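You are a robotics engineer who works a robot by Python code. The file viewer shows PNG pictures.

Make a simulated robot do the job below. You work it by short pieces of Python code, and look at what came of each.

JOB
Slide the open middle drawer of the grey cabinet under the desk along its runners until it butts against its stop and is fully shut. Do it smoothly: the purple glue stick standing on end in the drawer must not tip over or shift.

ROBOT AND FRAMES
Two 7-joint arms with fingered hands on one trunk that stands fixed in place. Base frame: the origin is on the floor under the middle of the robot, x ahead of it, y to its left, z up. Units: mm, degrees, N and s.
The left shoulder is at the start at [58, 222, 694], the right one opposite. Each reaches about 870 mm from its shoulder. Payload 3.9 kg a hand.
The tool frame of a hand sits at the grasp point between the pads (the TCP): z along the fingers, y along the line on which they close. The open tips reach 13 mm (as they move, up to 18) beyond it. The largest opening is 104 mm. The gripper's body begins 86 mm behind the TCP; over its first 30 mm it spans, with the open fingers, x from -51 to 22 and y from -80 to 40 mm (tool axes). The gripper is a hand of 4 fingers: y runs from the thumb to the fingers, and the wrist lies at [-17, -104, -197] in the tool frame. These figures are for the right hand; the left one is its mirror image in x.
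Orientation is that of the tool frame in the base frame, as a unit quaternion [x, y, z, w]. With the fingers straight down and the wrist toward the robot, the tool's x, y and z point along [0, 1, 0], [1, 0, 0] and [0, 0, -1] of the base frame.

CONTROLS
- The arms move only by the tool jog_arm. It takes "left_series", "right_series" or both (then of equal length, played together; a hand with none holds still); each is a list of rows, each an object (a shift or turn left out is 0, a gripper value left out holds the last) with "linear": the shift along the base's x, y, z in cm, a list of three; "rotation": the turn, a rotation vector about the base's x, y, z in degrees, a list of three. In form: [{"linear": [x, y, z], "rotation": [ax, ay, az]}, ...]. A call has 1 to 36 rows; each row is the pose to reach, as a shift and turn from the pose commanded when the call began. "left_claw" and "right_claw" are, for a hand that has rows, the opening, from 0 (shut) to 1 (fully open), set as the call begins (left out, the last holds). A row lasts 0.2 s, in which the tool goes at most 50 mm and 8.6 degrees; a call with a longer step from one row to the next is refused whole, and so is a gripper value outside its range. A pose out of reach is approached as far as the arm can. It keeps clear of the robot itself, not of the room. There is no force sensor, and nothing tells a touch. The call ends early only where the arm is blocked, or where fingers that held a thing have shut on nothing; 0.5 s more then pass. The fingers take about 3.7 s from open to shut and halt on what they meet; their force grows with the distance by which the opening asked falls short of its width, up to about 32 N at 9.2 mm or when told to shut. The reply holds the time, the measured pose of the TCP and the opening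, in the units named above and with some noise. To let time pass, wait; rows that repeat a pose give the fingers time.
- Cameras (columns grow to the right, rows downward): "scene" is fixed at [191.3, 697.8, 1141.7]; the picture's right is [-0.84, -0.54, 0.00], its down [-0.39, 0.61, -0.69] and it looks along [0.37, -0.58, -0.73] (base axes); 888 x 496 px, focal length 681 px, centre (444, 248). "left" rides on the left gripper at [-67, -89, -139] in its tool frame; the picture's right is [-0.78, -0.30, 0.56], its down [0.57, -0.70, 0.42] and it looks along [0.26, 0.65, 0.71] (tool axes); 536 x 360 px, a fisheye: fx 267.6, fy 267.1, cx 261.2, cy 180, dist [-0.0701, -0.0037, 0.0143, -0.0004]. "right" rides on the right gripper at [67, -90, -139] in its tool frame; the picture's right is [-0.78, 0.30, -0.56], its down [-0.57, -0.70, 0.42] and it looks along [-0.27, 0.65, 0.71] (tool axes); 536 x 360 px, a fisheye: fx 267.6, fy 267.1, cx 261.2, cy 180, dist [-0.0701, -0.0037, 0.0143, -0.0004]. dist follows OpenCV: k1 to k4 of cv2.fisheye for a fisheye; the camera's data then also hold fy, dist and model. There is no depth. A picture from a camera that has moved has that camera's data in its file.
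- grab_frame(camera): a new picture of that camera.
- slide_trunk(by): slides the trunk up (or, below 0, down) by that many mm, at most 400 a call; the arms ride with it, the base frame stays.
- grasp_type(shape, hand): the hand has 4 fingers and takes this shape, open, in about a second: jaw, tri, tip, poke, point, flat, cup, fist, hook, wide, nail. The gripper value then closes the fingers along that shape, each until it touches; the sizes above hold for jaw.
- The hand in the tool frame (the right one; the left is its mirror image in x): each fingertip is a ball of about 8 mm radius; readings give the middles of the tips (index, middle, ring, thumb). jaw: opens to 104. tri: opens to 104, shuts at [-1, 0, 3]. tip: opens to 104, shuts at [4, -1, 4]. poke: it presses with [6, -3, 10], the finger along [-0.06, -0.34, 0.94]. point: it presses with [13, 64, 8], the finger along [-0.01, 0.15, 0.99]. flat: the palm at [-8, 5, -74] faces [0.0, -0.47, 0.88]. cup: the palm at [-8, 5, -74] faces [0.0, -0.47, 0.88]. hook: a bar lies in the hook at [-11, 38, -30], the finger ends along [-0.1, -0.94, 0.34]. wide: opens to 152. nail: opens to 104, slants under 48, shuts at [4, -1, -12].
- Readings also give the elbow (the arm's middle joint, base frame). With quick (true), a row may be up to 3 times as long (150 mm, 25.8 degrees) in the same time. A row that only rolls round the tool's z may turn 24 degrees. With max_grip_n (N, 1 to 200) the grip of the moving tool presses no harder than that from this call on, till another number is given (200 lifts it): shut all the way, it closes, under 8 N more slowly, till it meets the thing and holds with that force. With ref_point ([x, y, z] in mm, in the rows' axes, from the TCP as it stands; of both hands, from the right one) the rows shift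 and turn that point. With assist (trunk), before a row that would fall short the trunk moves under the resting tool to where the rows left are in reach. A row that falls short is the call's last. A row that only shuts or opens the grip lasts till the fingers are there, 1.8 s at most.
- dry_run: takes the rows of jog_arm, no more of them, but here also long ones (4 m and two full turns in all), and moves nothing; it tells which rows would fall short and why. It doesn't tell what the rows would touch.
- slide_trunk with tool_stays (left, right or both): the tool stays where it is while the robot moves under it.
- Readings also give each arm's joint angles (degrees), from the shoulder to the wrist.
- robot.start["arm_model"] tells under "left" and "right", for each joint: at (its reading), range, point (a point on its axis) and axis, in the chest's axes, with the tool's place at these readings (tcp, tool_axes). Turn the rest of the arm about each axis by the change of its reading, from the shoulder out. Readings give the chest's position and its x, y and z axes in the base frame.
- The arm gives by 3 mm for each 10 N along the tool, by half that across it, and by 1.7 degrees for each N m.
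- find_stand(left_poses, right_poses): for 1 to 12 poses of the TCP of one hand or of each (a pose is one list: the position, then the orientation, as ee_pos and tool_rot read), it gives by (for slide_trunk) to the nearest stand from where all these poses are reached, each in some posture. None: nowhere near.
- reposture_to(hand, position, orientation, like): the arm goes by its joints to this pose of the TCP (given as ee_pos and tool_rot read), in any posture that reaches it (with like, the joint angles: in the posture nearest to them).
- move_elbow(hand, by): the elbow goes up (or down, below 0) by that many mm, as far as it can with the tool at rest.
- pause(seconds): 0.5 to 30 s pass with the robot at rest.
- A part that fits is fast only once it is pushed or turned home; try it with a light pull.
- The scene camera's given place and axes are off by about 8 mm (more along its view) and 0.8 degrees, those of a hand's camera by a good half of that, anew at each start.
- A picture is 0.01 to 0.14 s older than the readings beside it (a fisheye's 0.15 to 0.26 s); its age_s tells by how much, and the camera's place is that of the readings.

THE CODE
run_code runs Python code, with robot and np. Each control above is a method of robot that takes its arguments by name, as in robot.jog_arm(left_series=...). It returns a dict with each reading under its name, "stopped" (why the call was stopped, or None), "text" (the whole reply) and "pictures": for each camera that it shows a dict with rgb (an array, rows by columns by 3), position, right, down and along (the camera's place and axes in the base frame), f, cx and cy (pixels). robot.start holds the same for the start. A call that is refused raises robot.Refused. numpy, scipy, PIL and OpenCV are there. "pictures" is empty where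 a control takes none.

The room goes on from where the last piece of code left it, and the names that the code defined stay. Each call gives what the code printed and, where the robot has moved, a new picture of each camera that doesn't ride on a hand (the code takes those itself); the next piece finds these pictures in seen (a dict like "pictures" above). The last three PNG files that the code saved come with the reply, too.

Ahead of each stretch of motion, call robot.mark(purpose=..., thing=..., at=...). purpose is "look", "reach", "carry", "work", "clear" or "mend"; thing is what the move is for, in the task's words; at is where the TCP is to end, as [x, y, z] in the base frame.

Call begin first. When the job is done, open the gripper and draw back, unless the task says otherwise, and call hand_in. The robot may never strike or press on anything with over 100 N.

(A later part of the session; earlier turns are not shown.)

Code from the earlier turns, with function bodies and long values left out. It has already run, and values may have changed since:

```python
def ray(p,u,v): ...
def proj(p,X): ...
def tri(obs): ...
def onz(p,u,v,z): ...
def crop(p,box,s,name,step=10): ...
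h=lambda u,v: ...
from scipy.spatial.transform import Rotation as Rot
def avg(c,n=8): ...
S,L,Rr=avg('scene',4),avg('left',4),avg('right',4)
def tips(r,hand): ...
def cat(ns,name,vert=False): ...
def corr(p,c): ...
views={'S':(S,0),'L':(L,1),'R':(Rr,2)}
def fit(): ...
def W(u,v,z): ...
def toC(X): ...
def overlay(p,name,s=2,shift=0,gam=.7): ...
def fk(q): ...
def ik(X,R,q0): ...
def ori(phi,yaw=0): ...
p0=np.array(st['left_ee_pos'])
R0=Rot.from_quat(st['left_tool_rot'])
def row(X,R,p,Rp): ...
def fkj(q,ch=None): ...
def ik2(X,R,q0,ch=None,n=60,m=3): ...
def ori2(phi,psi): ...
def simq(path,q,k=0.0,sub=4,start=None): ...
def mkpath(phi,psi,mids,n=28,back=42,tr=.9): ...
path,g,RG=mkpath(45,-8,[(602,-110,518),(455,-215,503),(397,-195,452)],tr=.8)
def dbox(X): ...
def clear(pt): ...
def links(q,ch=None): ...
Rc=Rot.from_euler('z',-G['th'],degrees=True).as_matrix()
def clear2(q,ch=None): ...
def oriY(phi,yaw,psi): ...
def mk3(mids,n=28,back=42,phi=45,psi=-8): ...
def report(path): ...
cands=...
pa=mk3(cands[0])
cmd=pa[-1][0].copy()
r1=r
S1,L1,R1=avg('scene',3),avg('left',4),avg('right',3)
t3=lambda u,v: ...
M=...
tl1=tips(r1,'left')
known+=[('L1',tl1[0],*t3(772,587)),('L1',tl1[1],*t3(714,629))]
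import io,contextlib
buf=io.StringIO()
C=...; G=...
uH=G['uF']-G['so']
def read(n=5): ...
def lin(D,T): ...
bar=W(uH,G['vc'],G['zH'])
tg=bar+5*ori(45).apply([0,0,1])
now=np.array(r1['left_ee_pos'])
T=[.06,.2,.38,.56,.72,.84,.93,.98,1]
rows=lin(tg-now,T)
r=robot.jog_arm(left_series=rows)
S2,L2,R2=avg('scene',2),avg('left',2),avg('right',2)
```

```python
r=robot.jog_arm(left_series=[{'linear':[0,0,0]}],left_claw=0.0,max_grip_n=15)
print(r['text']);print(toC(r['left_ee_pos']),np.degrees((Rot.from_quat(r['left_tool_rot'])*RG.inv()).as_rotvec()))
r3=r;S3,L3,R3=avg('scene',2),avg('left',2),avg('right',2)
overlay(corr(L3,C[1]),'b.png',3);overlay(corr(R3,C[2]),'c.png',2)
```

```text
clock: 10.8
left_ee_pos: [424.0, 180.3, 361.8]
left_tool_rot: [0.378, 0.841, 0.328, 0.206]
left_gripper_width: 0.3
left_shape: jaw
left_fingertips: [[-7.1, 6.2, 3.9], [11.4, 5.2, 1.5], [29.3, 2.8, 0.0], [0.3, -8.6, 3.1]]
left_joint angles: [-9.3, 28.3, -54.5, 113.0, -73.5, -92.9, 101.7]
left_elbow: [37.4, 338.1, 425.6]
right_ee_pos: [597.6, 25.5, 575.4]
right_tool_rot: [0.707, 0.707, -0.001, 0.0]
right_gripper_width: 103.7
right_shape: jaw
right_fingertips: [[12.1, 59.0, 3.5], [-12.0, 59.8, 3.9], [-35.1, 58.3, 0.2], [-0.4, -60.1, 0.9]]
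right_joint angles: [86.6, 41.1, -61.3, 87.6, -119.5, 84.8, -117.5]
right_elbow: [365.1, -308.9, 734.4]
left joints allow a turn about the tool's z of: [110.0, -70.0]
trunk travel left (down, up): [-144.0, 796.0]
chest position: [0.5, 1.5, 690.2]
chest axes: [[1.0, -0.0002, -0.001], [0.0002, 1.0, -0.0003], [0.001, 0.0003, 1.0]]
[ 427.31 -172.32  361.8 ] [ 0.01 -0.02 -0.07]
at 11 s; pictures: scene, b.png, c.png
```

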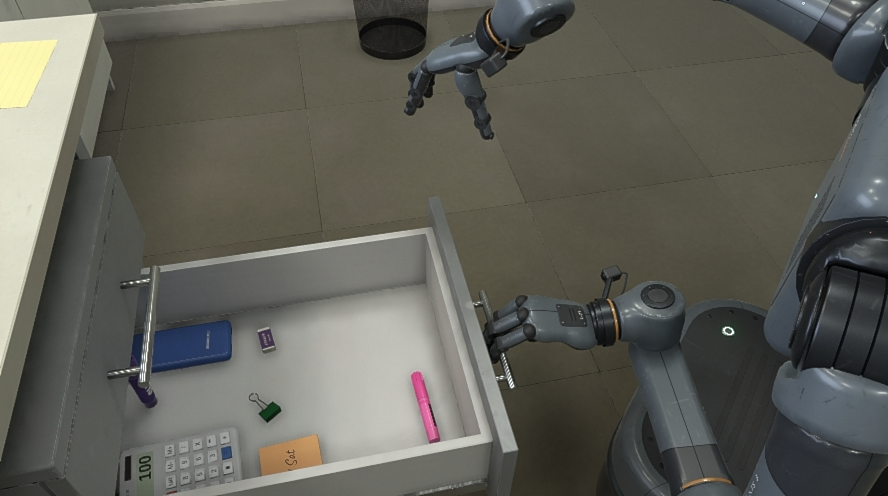

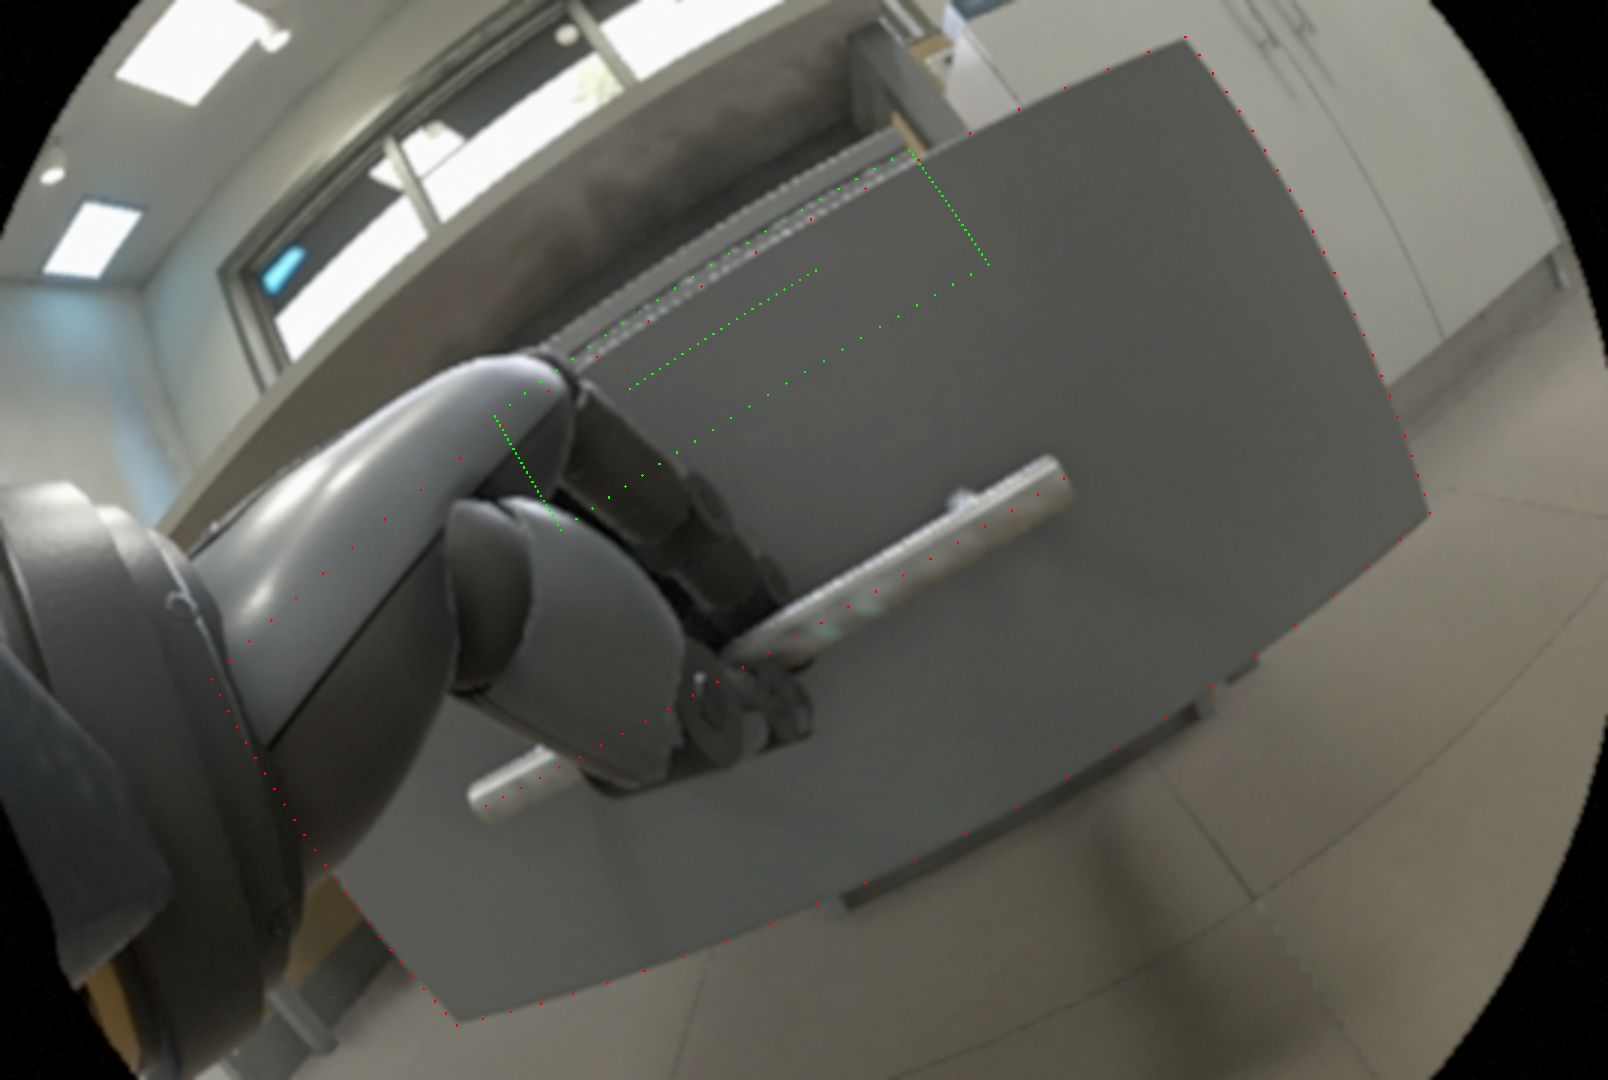

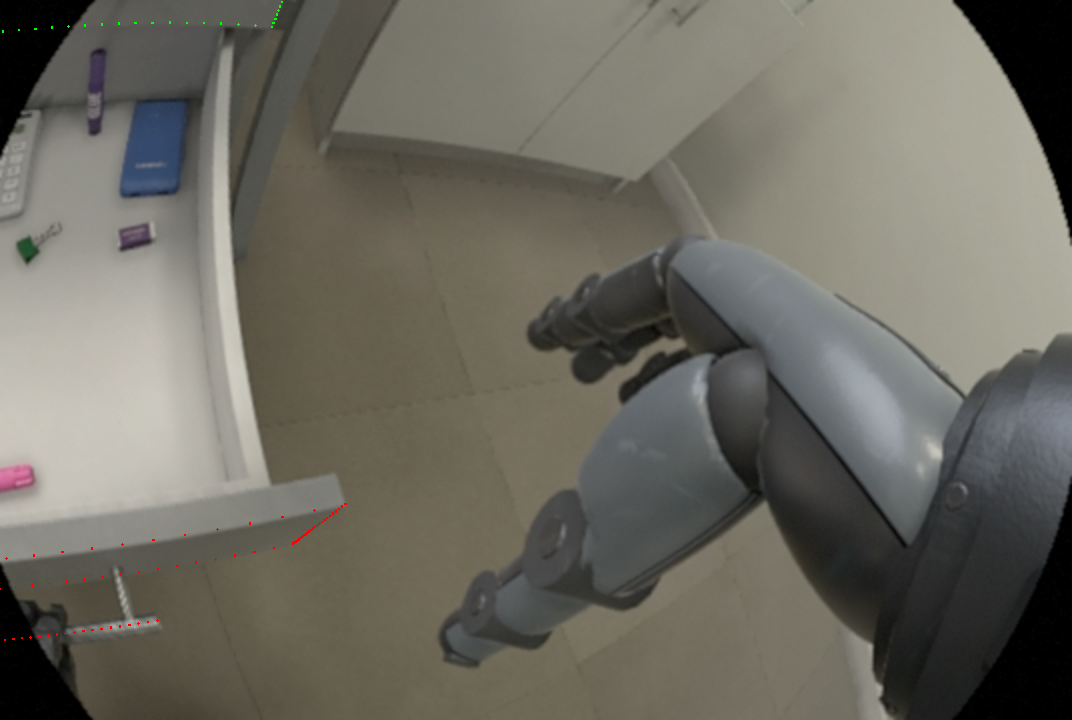

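```python
U=W(1,0,0)
def push(steps,**k):
    return robot.jog_arm(left_series=[{'linear':[float(a) for a in U*s/10]} for s in np.cumsum(steps)],**k)
robot.mark(purpose='work',thing='slide the middle drawer shut',at=[float(a) for a in tg+U*G['D']])
steps=[.6,1.4,2.2,2.8,3,3,3,3,3,3,3,2.8,2.2,1.4,.6]
r=push(steps);done=sum(steps)
def show(r): print(r['stopped'],'cmd',done,'tcp',toC(r['left_ee_pos']),'lag',(toC(r['left_ee_pos'])-toC(tg)-[done,0,0]),'rot',toC(np.degrees((Rot.from_quat(r['left_tool_rot'])*RG.inv()).as_rotvec())),r['left_gripper_width'],r['left_fingertips'],r['left_joint angles'],r['clock'])
show(r)
S4,L4,R4=avg('scene',2),avg('left',2),avg('right',2)
Sc=corr(S,C[0])
from scipy.ndimage import map_coordinates
def prof(p,cam,us,vs,z):
    gr=p['rgb'].astype(float).mean(2)
    px=np.array([[proj(cam,Rc.T@[u,v,z]) for v in vs] for u in us])
    return map_coordinates(gr,[px[...,1],px[...,0]],order=1).mean(1)
def travel(p,guess,vs=np.linspace(-365,-300,10)):
    us=np.arange(-12,22,.5)+G['uF'];a=np.gradient(prof(S1,Sc,us,vs,G['zT']))
    ub=np.arange(-42,52,.5)+G['uF']+guess;b=np.gradient(prof(p,Sc,ub,vs,G['zT']))
    c=np.correlate(b,a,'valid');return guess-30+.5*np.argmax(c)
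d=travel(S4,done-10);print('drawer moved',d,travel(S3,0))
overlay(corr(L4,C[1]),'b.png',3,d);overlay(corr(R4,C[2]),'c.png',2,d)
```

```text
None cmd 35.0 tcp [ 461.53 -172.46  361.8 ] lag [ 0.79 -1.66 -2.22] rot [-0.06 -0.2  -0.13] 0.3 [[-7.1, 6.2, 3.9], [11.6, 3.9, 1.5], [29.3, 2.8, 0.0], [0.3, -8.6, 3.1]] [-7.6, 30.9, -51.0, 112.7, -69.4, -90.3, 102.3] 13.8
drawer moved 33.0 -0.5
at 14 s; pictures: scene, b.png, c.png
```

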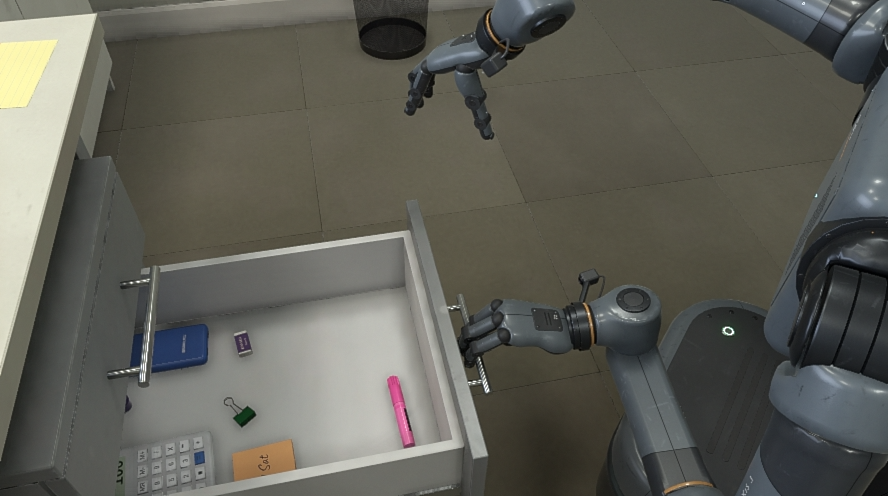

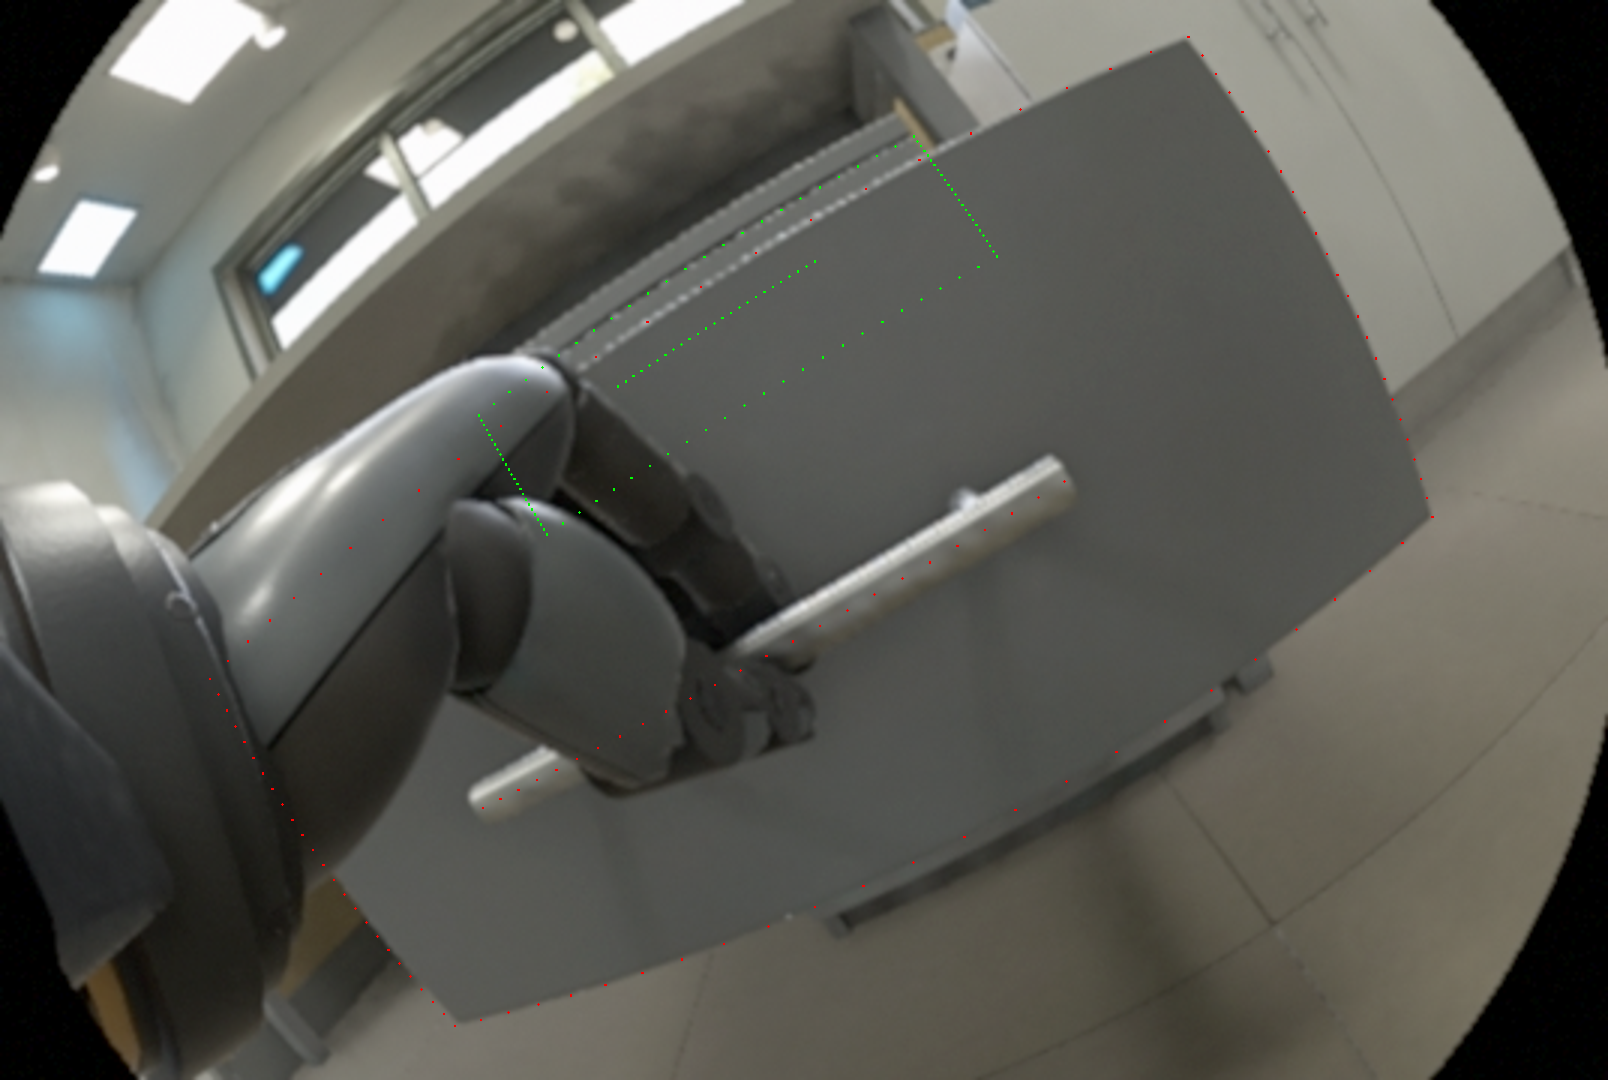

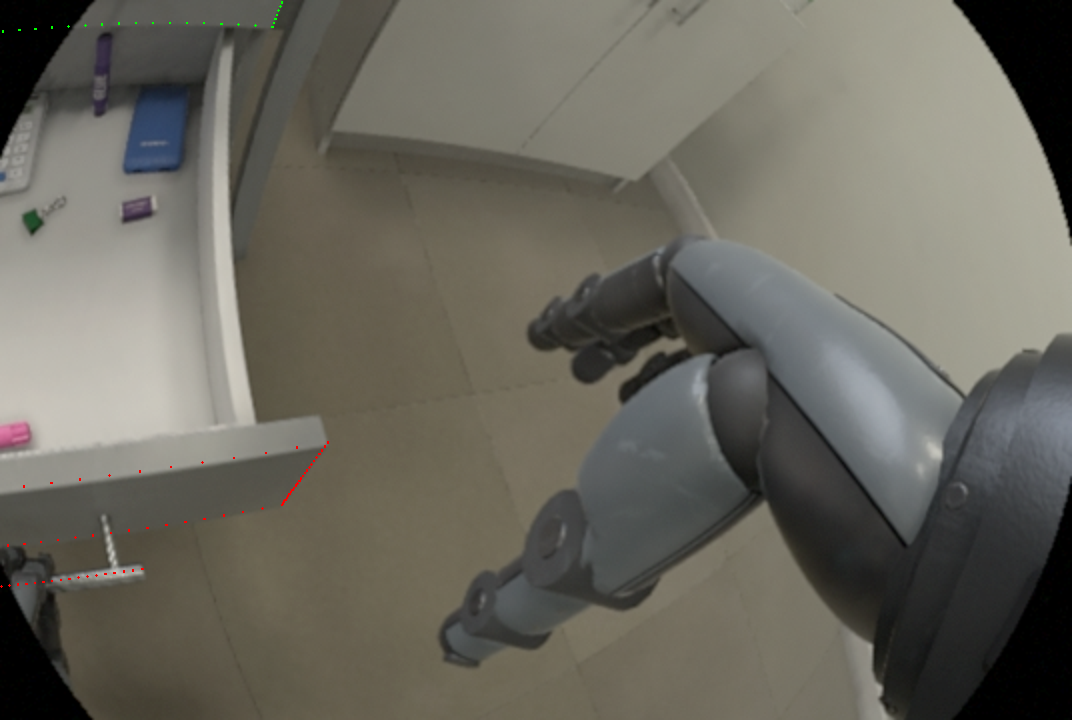

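```python
def ramp(total,n,a,b):
    i=np.arange(n)+.5;v=np.sin(np.pi/2*np.minimum(1,i/a))*np.sin(np.pi/2*np.minimum(1,(n-i)/b));return v*total/v.sum()
steps=ramp(175,30,6,6);print(steps.round(1))
r=push(steps);done+=steps.sum();show(r)
S5,L5,R5=avg('scene',2),avg('left',2),avg('right',4)
d=travel(S5,done-2);print('drawer moved',d)
gb=np.array([780,496,313.]);print('glue base expected at',proj(corr(R5,C[2]),gb+U*d),'was',proj(corr(Rr,C[2]),gb))
overlay(corr(L5,C[1]),'b.png',2,d);overlay(corr(R5,C[2]),'c.png',2,d)
def br(p,g=.6): q=dict(p);q['rgb']=(255*(p['rgb']/255.)**g).astype(np.uint8);return q
crop(br(R5),(0,0,170,130),6,'a.png')
```

```text
[0.9 2.6 4.2 5.4 6.3 6.8 6.8 6.8 6.8 6.8 6.8 6.8 6.8 6.8 6.8 6.8 6.8 6.8 6.8 6.8 6.8 6.8 6.8 6.8 6.8 6.3 5.4 4.2 2.6 0.9]
None cmd 209.99999999999997 tcp [ 637.53 -172.1   362.9 ] lag [ 1.79 -1.31 -1.12] rot [-0.11 -0.16  0.01] 0.3 [[-7.3, 5.6, 4.0], [11.5, 5.6, 2.1], [29.3, 2.8, 0.0], [0.3, -8.6, 3.1]] [1.6, 39.8, -36.0, 101.0, -52.7, -73.1, 105.7] 20.2
drawer moved 208.49999999999997
glue base expected at [63.32 16.32] was [47.16 64.4 ]
at 20 s; pictures: scene, b.png, c.png, a.png
```

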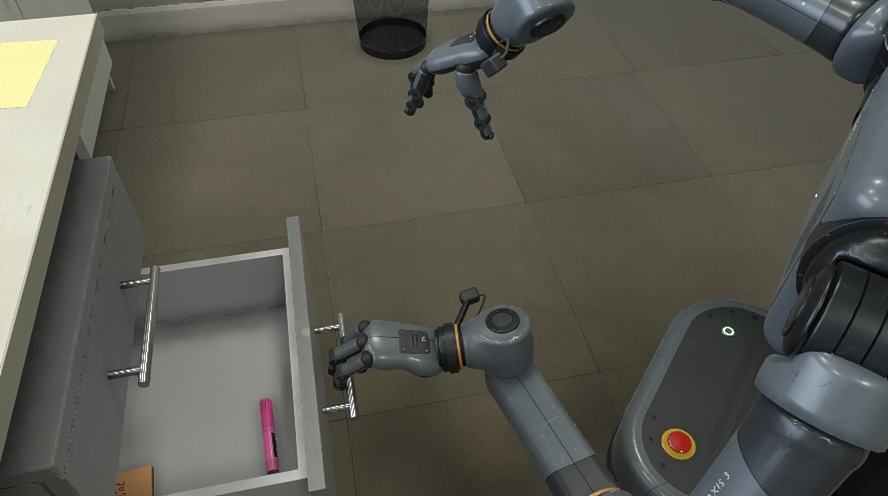

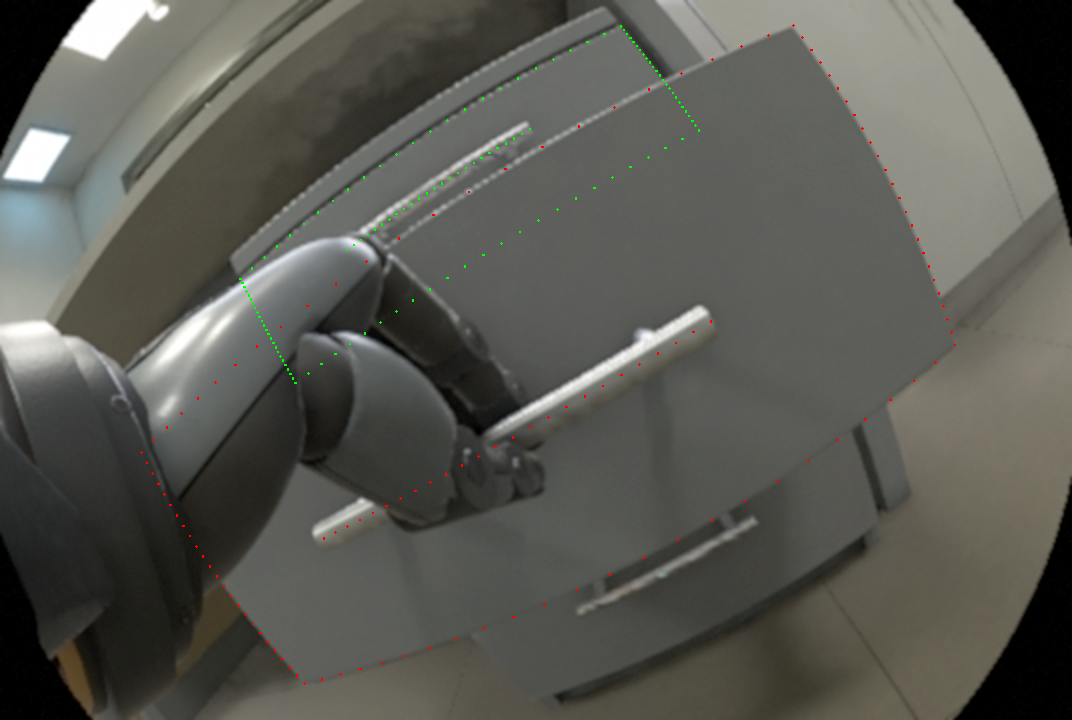

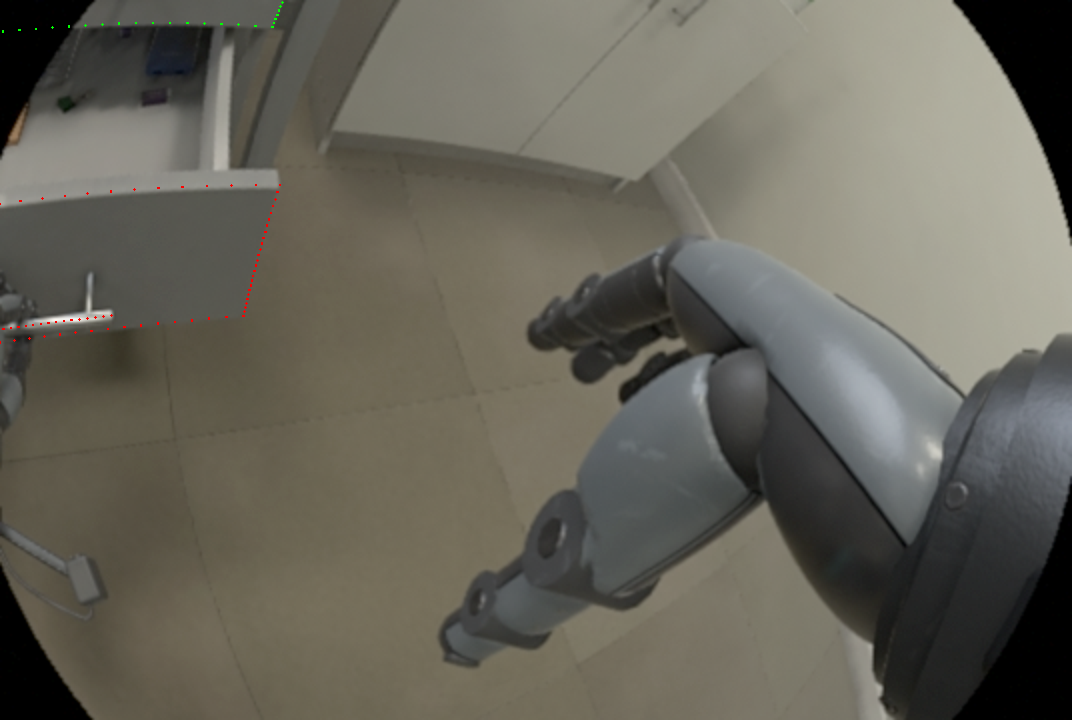

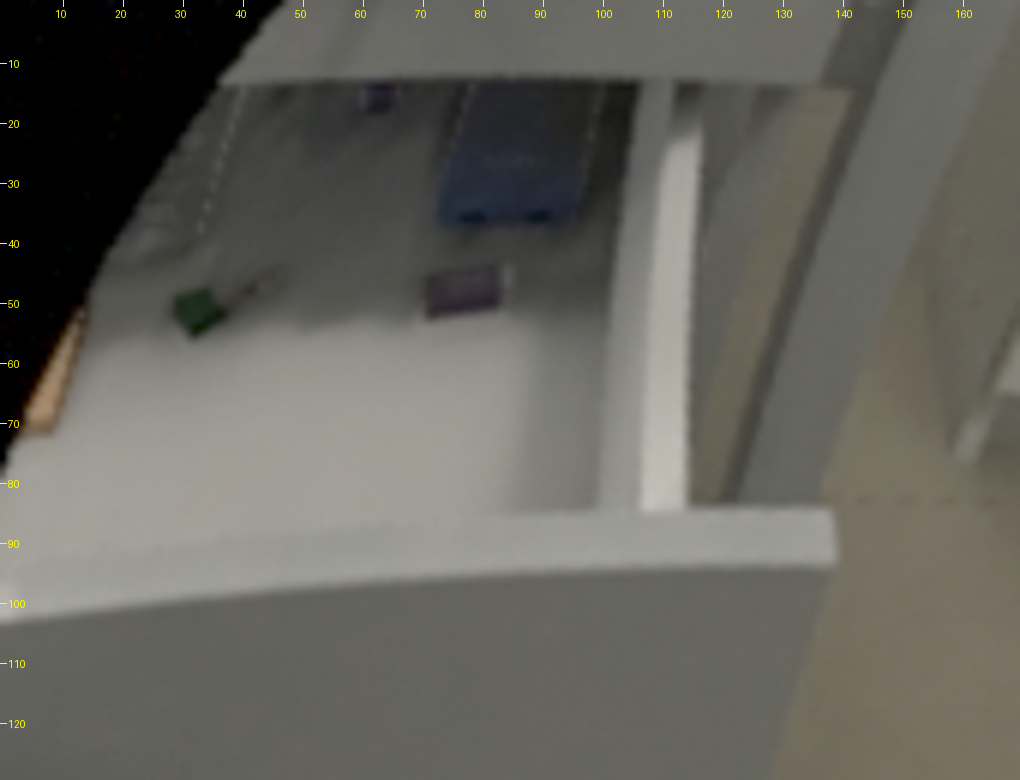

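```python
steps=ramp(196,36,5,14);print(steps.round(1))
r=push(steps);done+=steps.sum();show(r)
S6,L6,R6=avg('scene',3),avg('left',3),avg('right',4)
d=travel(S6,done-2);print('drawer moved',d)
overlay(corr(L6,C[1]),'b.png',3,done-1.5)
crop(br(S6),(80,200,240,496),4,'a.png');crop(br(R6),(40,0,170,110),7,'c.png')
```

```text
[1.1 3.1 4.8 6.  6.6 6.7 6.7 6.7 6.7 6.7 6.7 6.7 6.7 6.7 6.7 6.7 6.7 6.7 6.7 6.7 6.7 6.7 6.7 6.6 6.5 6.2 5.9 5.5 5.  4.5 3.9 3.3 2.6 1.9 1.1 0.4]
None cmd 406.0 tcp [ 835.03 -170.33  362.7 ] lag [ 3.28  0.46 -1.32] rot [-0.11 -0.05 -0.11] 0.3 [[-6.3, 5.9, 4.0], [11.5, 5.6, 2.1], [29.3, 2.8, 0.0], [0.3, -8.6, 3.1]] [20.9, 42.2, -31.2, 66.2, -46.1, -48.9, 113.7] 27.6
drawer moved 388.0
at 28 s; pictures: scene, b.png, a.png, c.png
```

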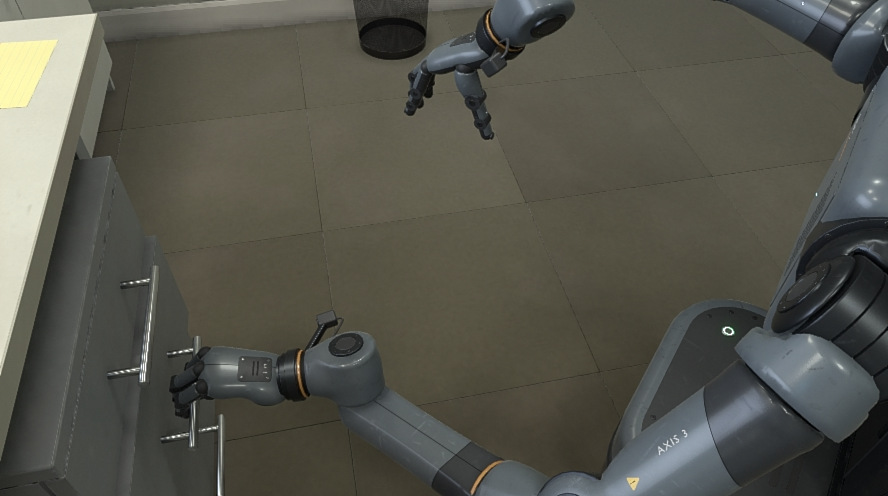

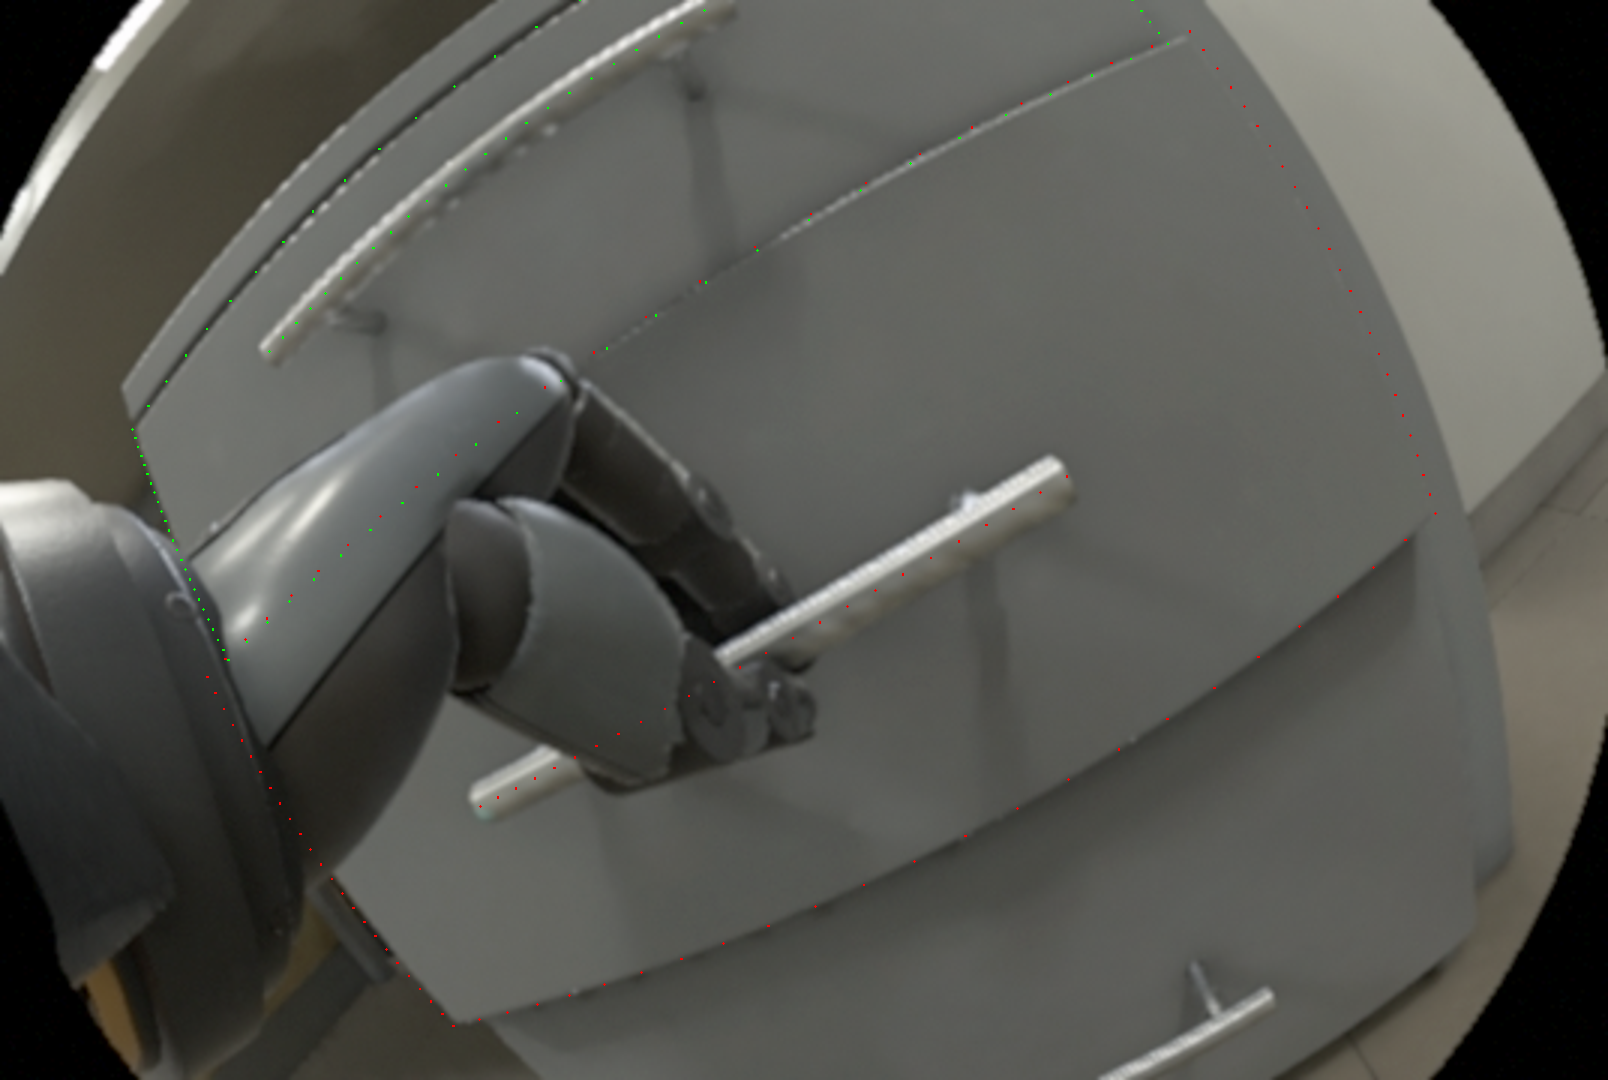

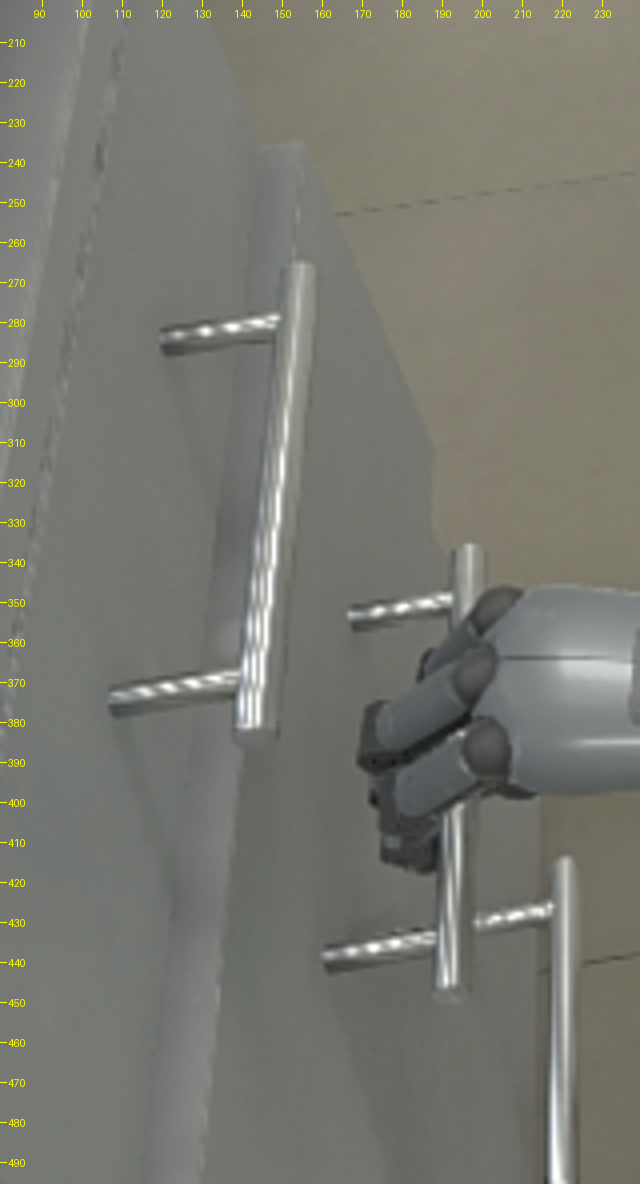

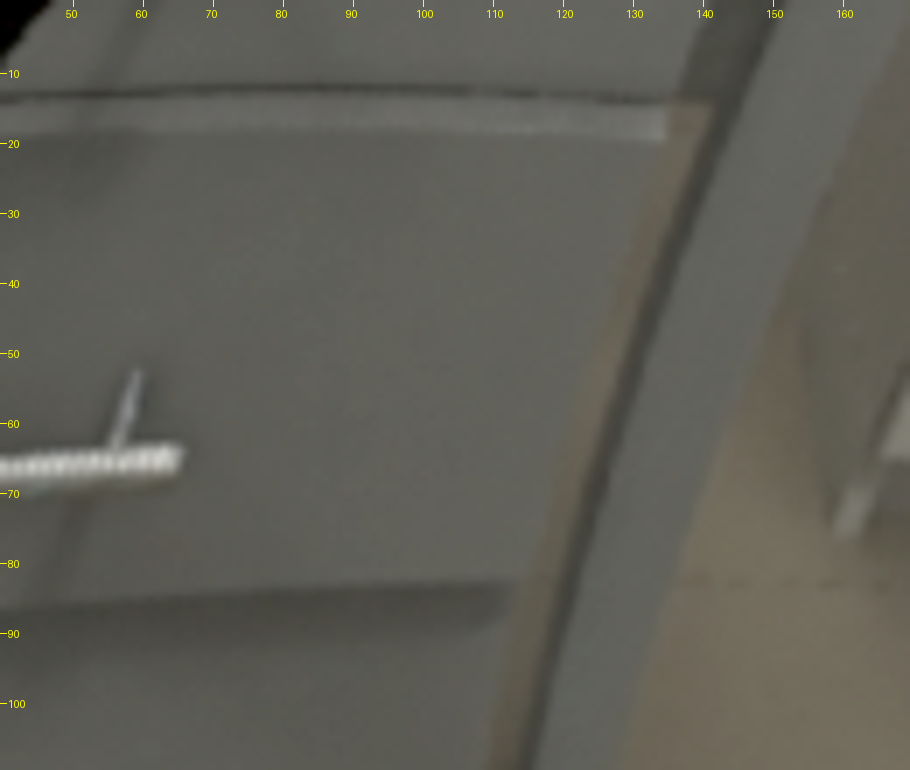

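```python
def onv(p,u,v,vv):
    o,d=ray(p,u,v);o,d=toC(o),toC(d);return o+d*(vv-o[1])/d[1]
for n,px in [('top',(154.7,266.5)),('mid',(196.8,337)),('bot',(221,415))]: print(n,onv(Sc,*px,G['vc']-G['hl']))
for n,px in [('top post',(120.7,285)),('mid post',(167.2,354))]: print(n,onv(Sc,*px,G['vc']-G['hp']))
for n,px in [('top post',(107.5,375)),('mid post',(161,439.3))]: print(n,onv(Sc,*px,G['vc']+G['hp']))
for n,px in [('top corner',(144.5,235)),('mid corner',(155.5,234.8)),('mid low corner',(188.8,312.5)),('bot edge',(187.5,331))]: print(n,onv(Sc,*px,G['vc']-G['w']))
```

```text
top [ 842.24 -254.61  518.98]
mid [ 829.24 -254.61  368.68]
bot [ 842.92 -254.61  159.21]
top post [ 880.75 -234.75  516.22]
mid post [ 867.96 -234.75  367.34]
top post [ 881.55 -106.83  515.6 ]
mid post [ 868.25 -106.83  366.1 ]
top corner [ 882.33 -378.97  457.19]
mid corner [ 868.23 -378.97  454.7 ]
mid low corner [ 867.99 -378.97  276.58]
bot edge [ 881.7  -378.97  230.62]
at 28 s; pictures: none, as the robot has not moved
```

```python
steps=ramp(17,14,2,4);print(steps.round(1))
r=push(steps);done+=steps.sum();show(r);r7=r
S7,L7,R7=avg('scene',3),avg('left',3),avg('right',4)
overlay(corr(L7,C[1]),'b.png',3,G['D'])
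crop(br(S7),(80,200,240,496),4,'a.png');crop(br(R7),(40,0,170,110),7,'c.png')
```

```text
[0.5 1.3 1.4 1.4 1.4 1.4 1.4 1.4 1.4 1.4 1.4 1.2 0.8 0.3]
None cmd 423.0 tcp [ 848.74 -170.47  361.1 ] lag [ 0.    0.32 -2.92] rot [-0.06 -0.2  -0.13] 1.1 [[-7.2, 4.9, 3.3], [10.7, 3.8, 2.2], [29.3, 2.8, 0.0], [0.2, -8.1, 1.9]] [22.9, 41.9, -31.4, 62.1, -46.8, -46.5, 115.2] 30.6
at 31 s; pictures: scene, b.png, a.png, c.png
```

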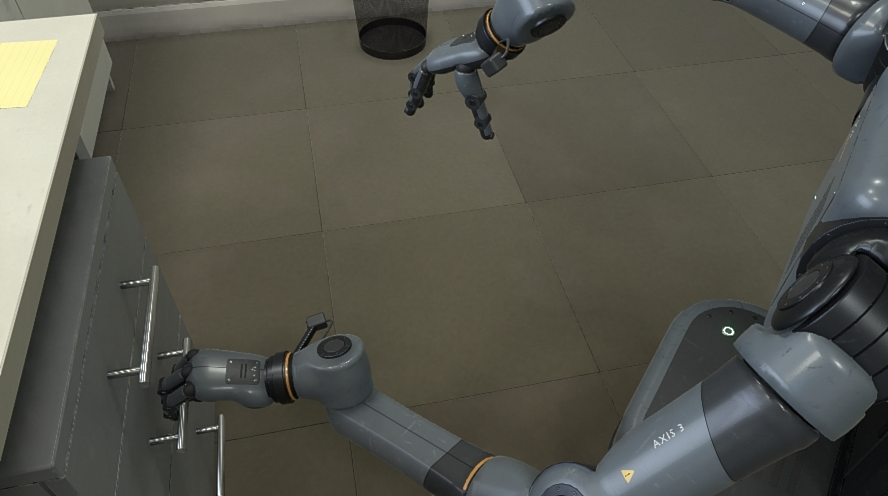

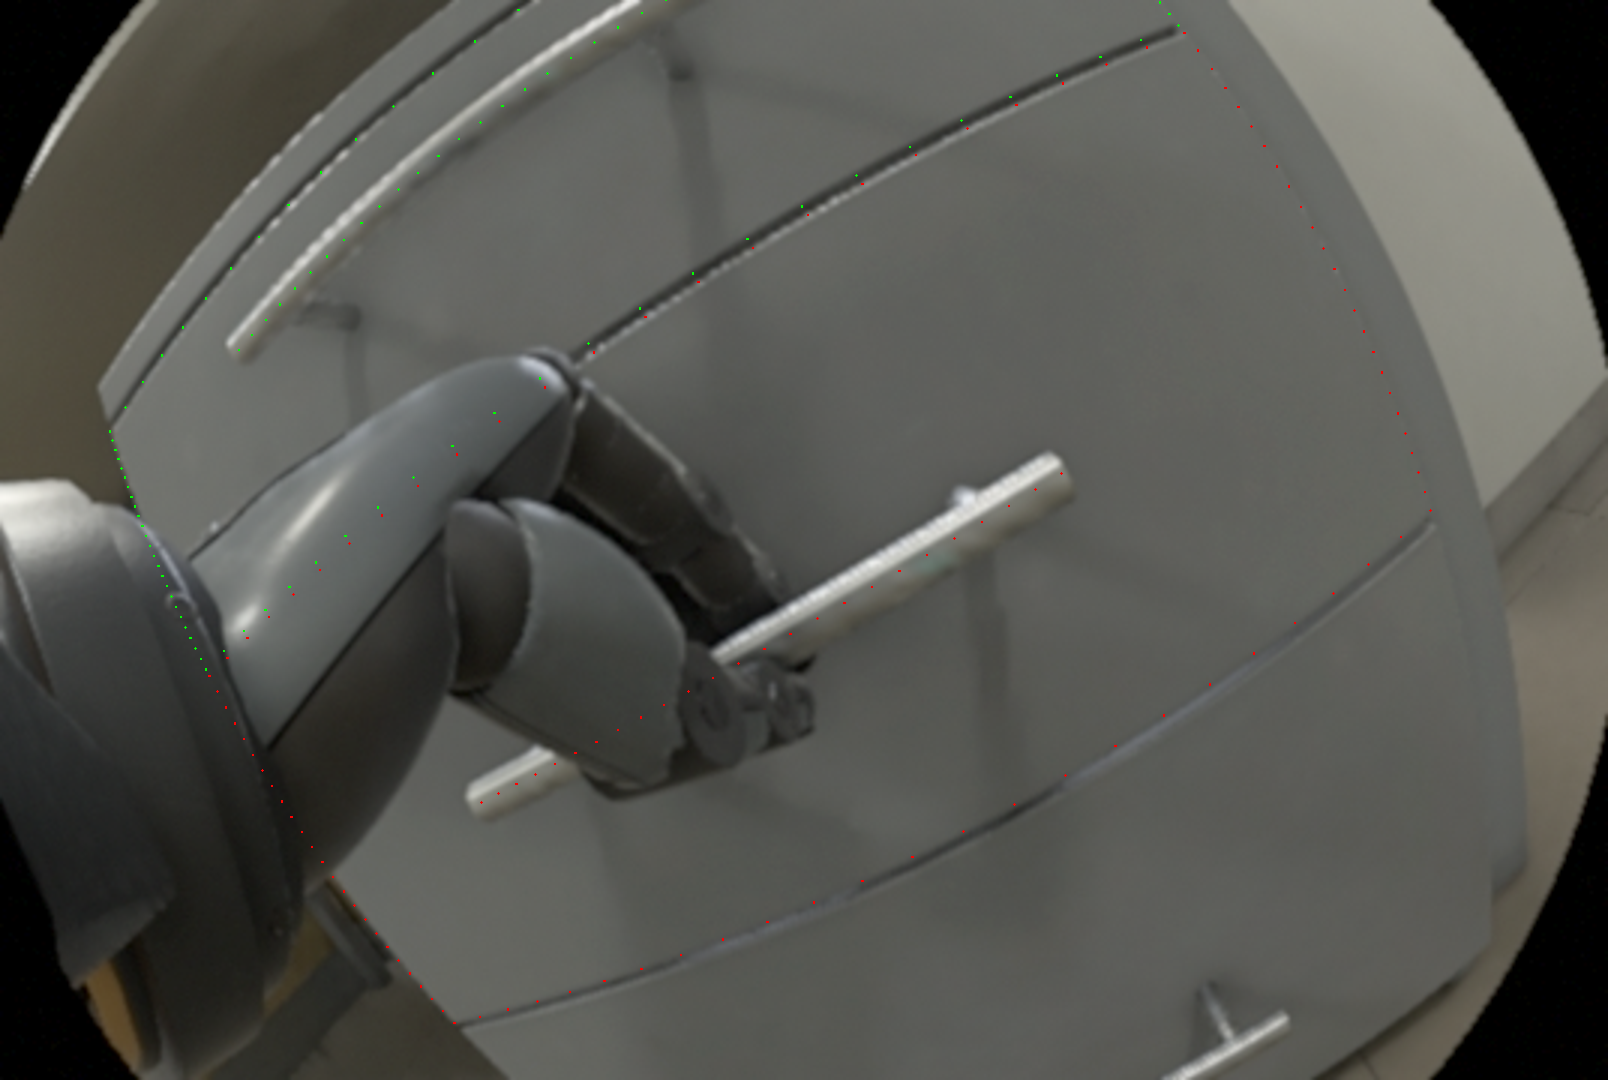

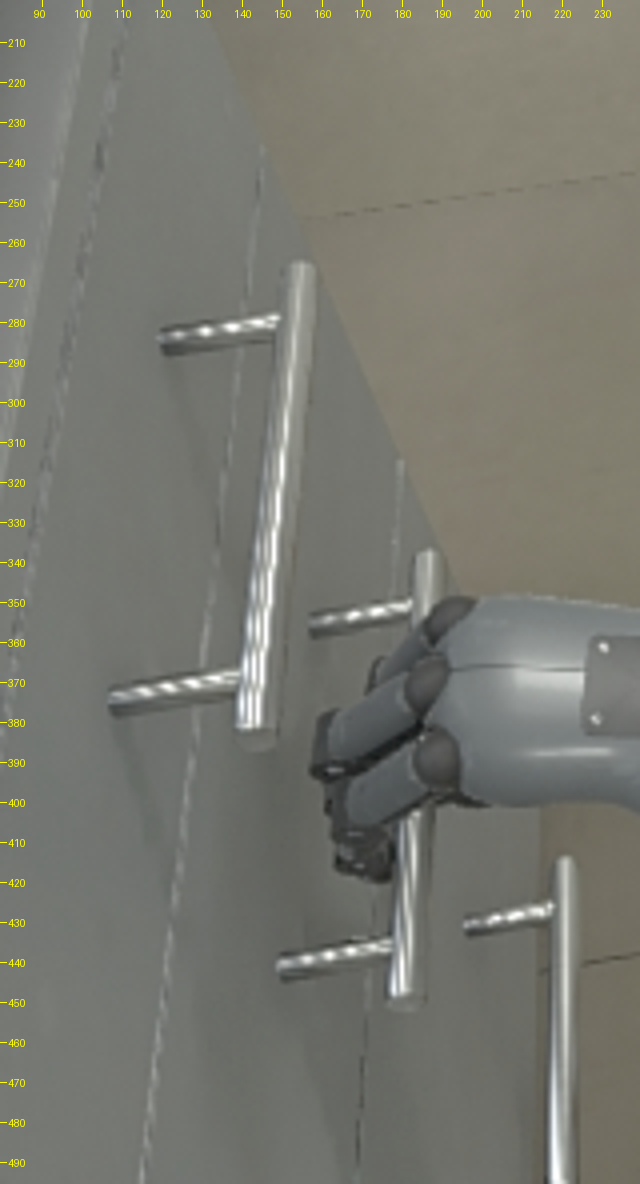

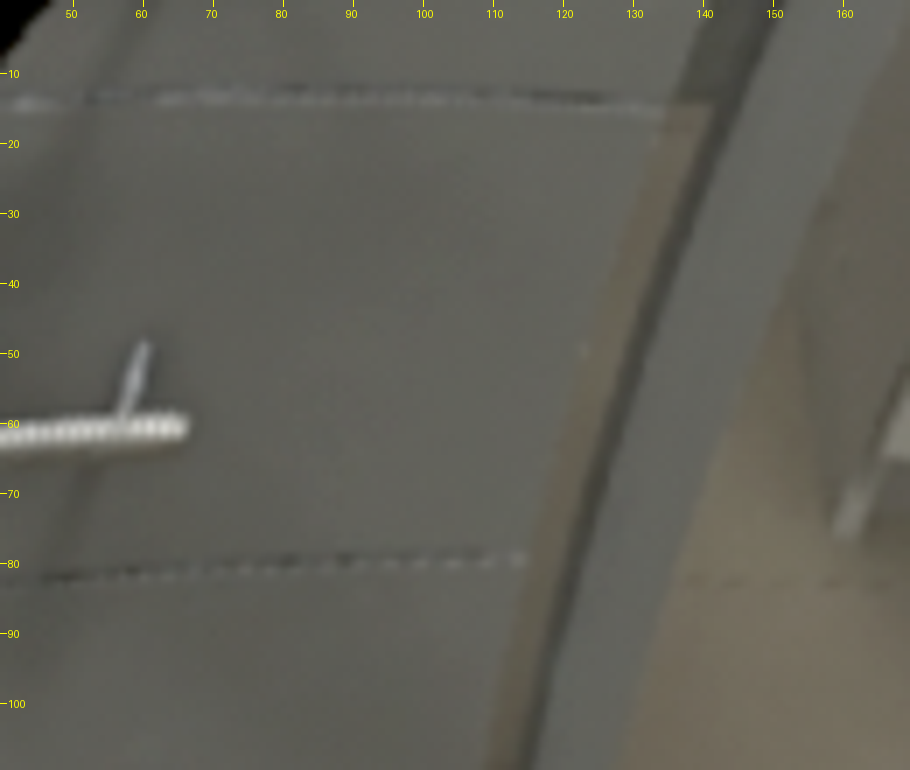

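```python
for n,px,vv in [('mid end',(186.7,338.3),G['vc']-G['hl']),('mid post',(157.5,356),G['vc']-G['hp']),('mid post',(149.5,441.5),G['vc']+G['hp'])]: print(n,onv(Sc,*px,vv))
endc=tg+U*done
robot.mark(purpose='clear',thing='handle of the shut middle drawer',at=[float(a) for a in endc+W(-130,0,65)])
r=robot.jog_arm(left_series=[{'linear':[0,0,0]}],left_claw=0.27);show(r)
L8=avg('left',2);overlay(corr(L8,C[1]),'b.png',3,G['D'])
print('bar in tool',Rot.from_quat(r['left_tool_rot']).inv().apply(bar+U*G['D']-r['left_ee_pos']))
```

```text
mid end [ 842.59 -254.61  369.38]
mid post [ 880.9  -234.75  366.42]
mid post [ 881.96 -106.83  365.83]
None cmd 423.0 tcp [ 849.17 -170.89  363.6 ] lag [ 0.43 -0.1  -0.42] rot [ 0.04 -0.16 -0.09] 27.6 [[-8.5, 21.1, 3.8], [11.1, 22.2, 3.9], [31.5, 22.0, -0.4], [-0.1, -22.6, 3.2]] [22.9, 41.9, -31.4, 62.1, -46.7, -46.5, 115.1] 32.6
bar in tool [-0.91 -1.57 -7.13]
at 33 s; pictures: scene, b.png
```

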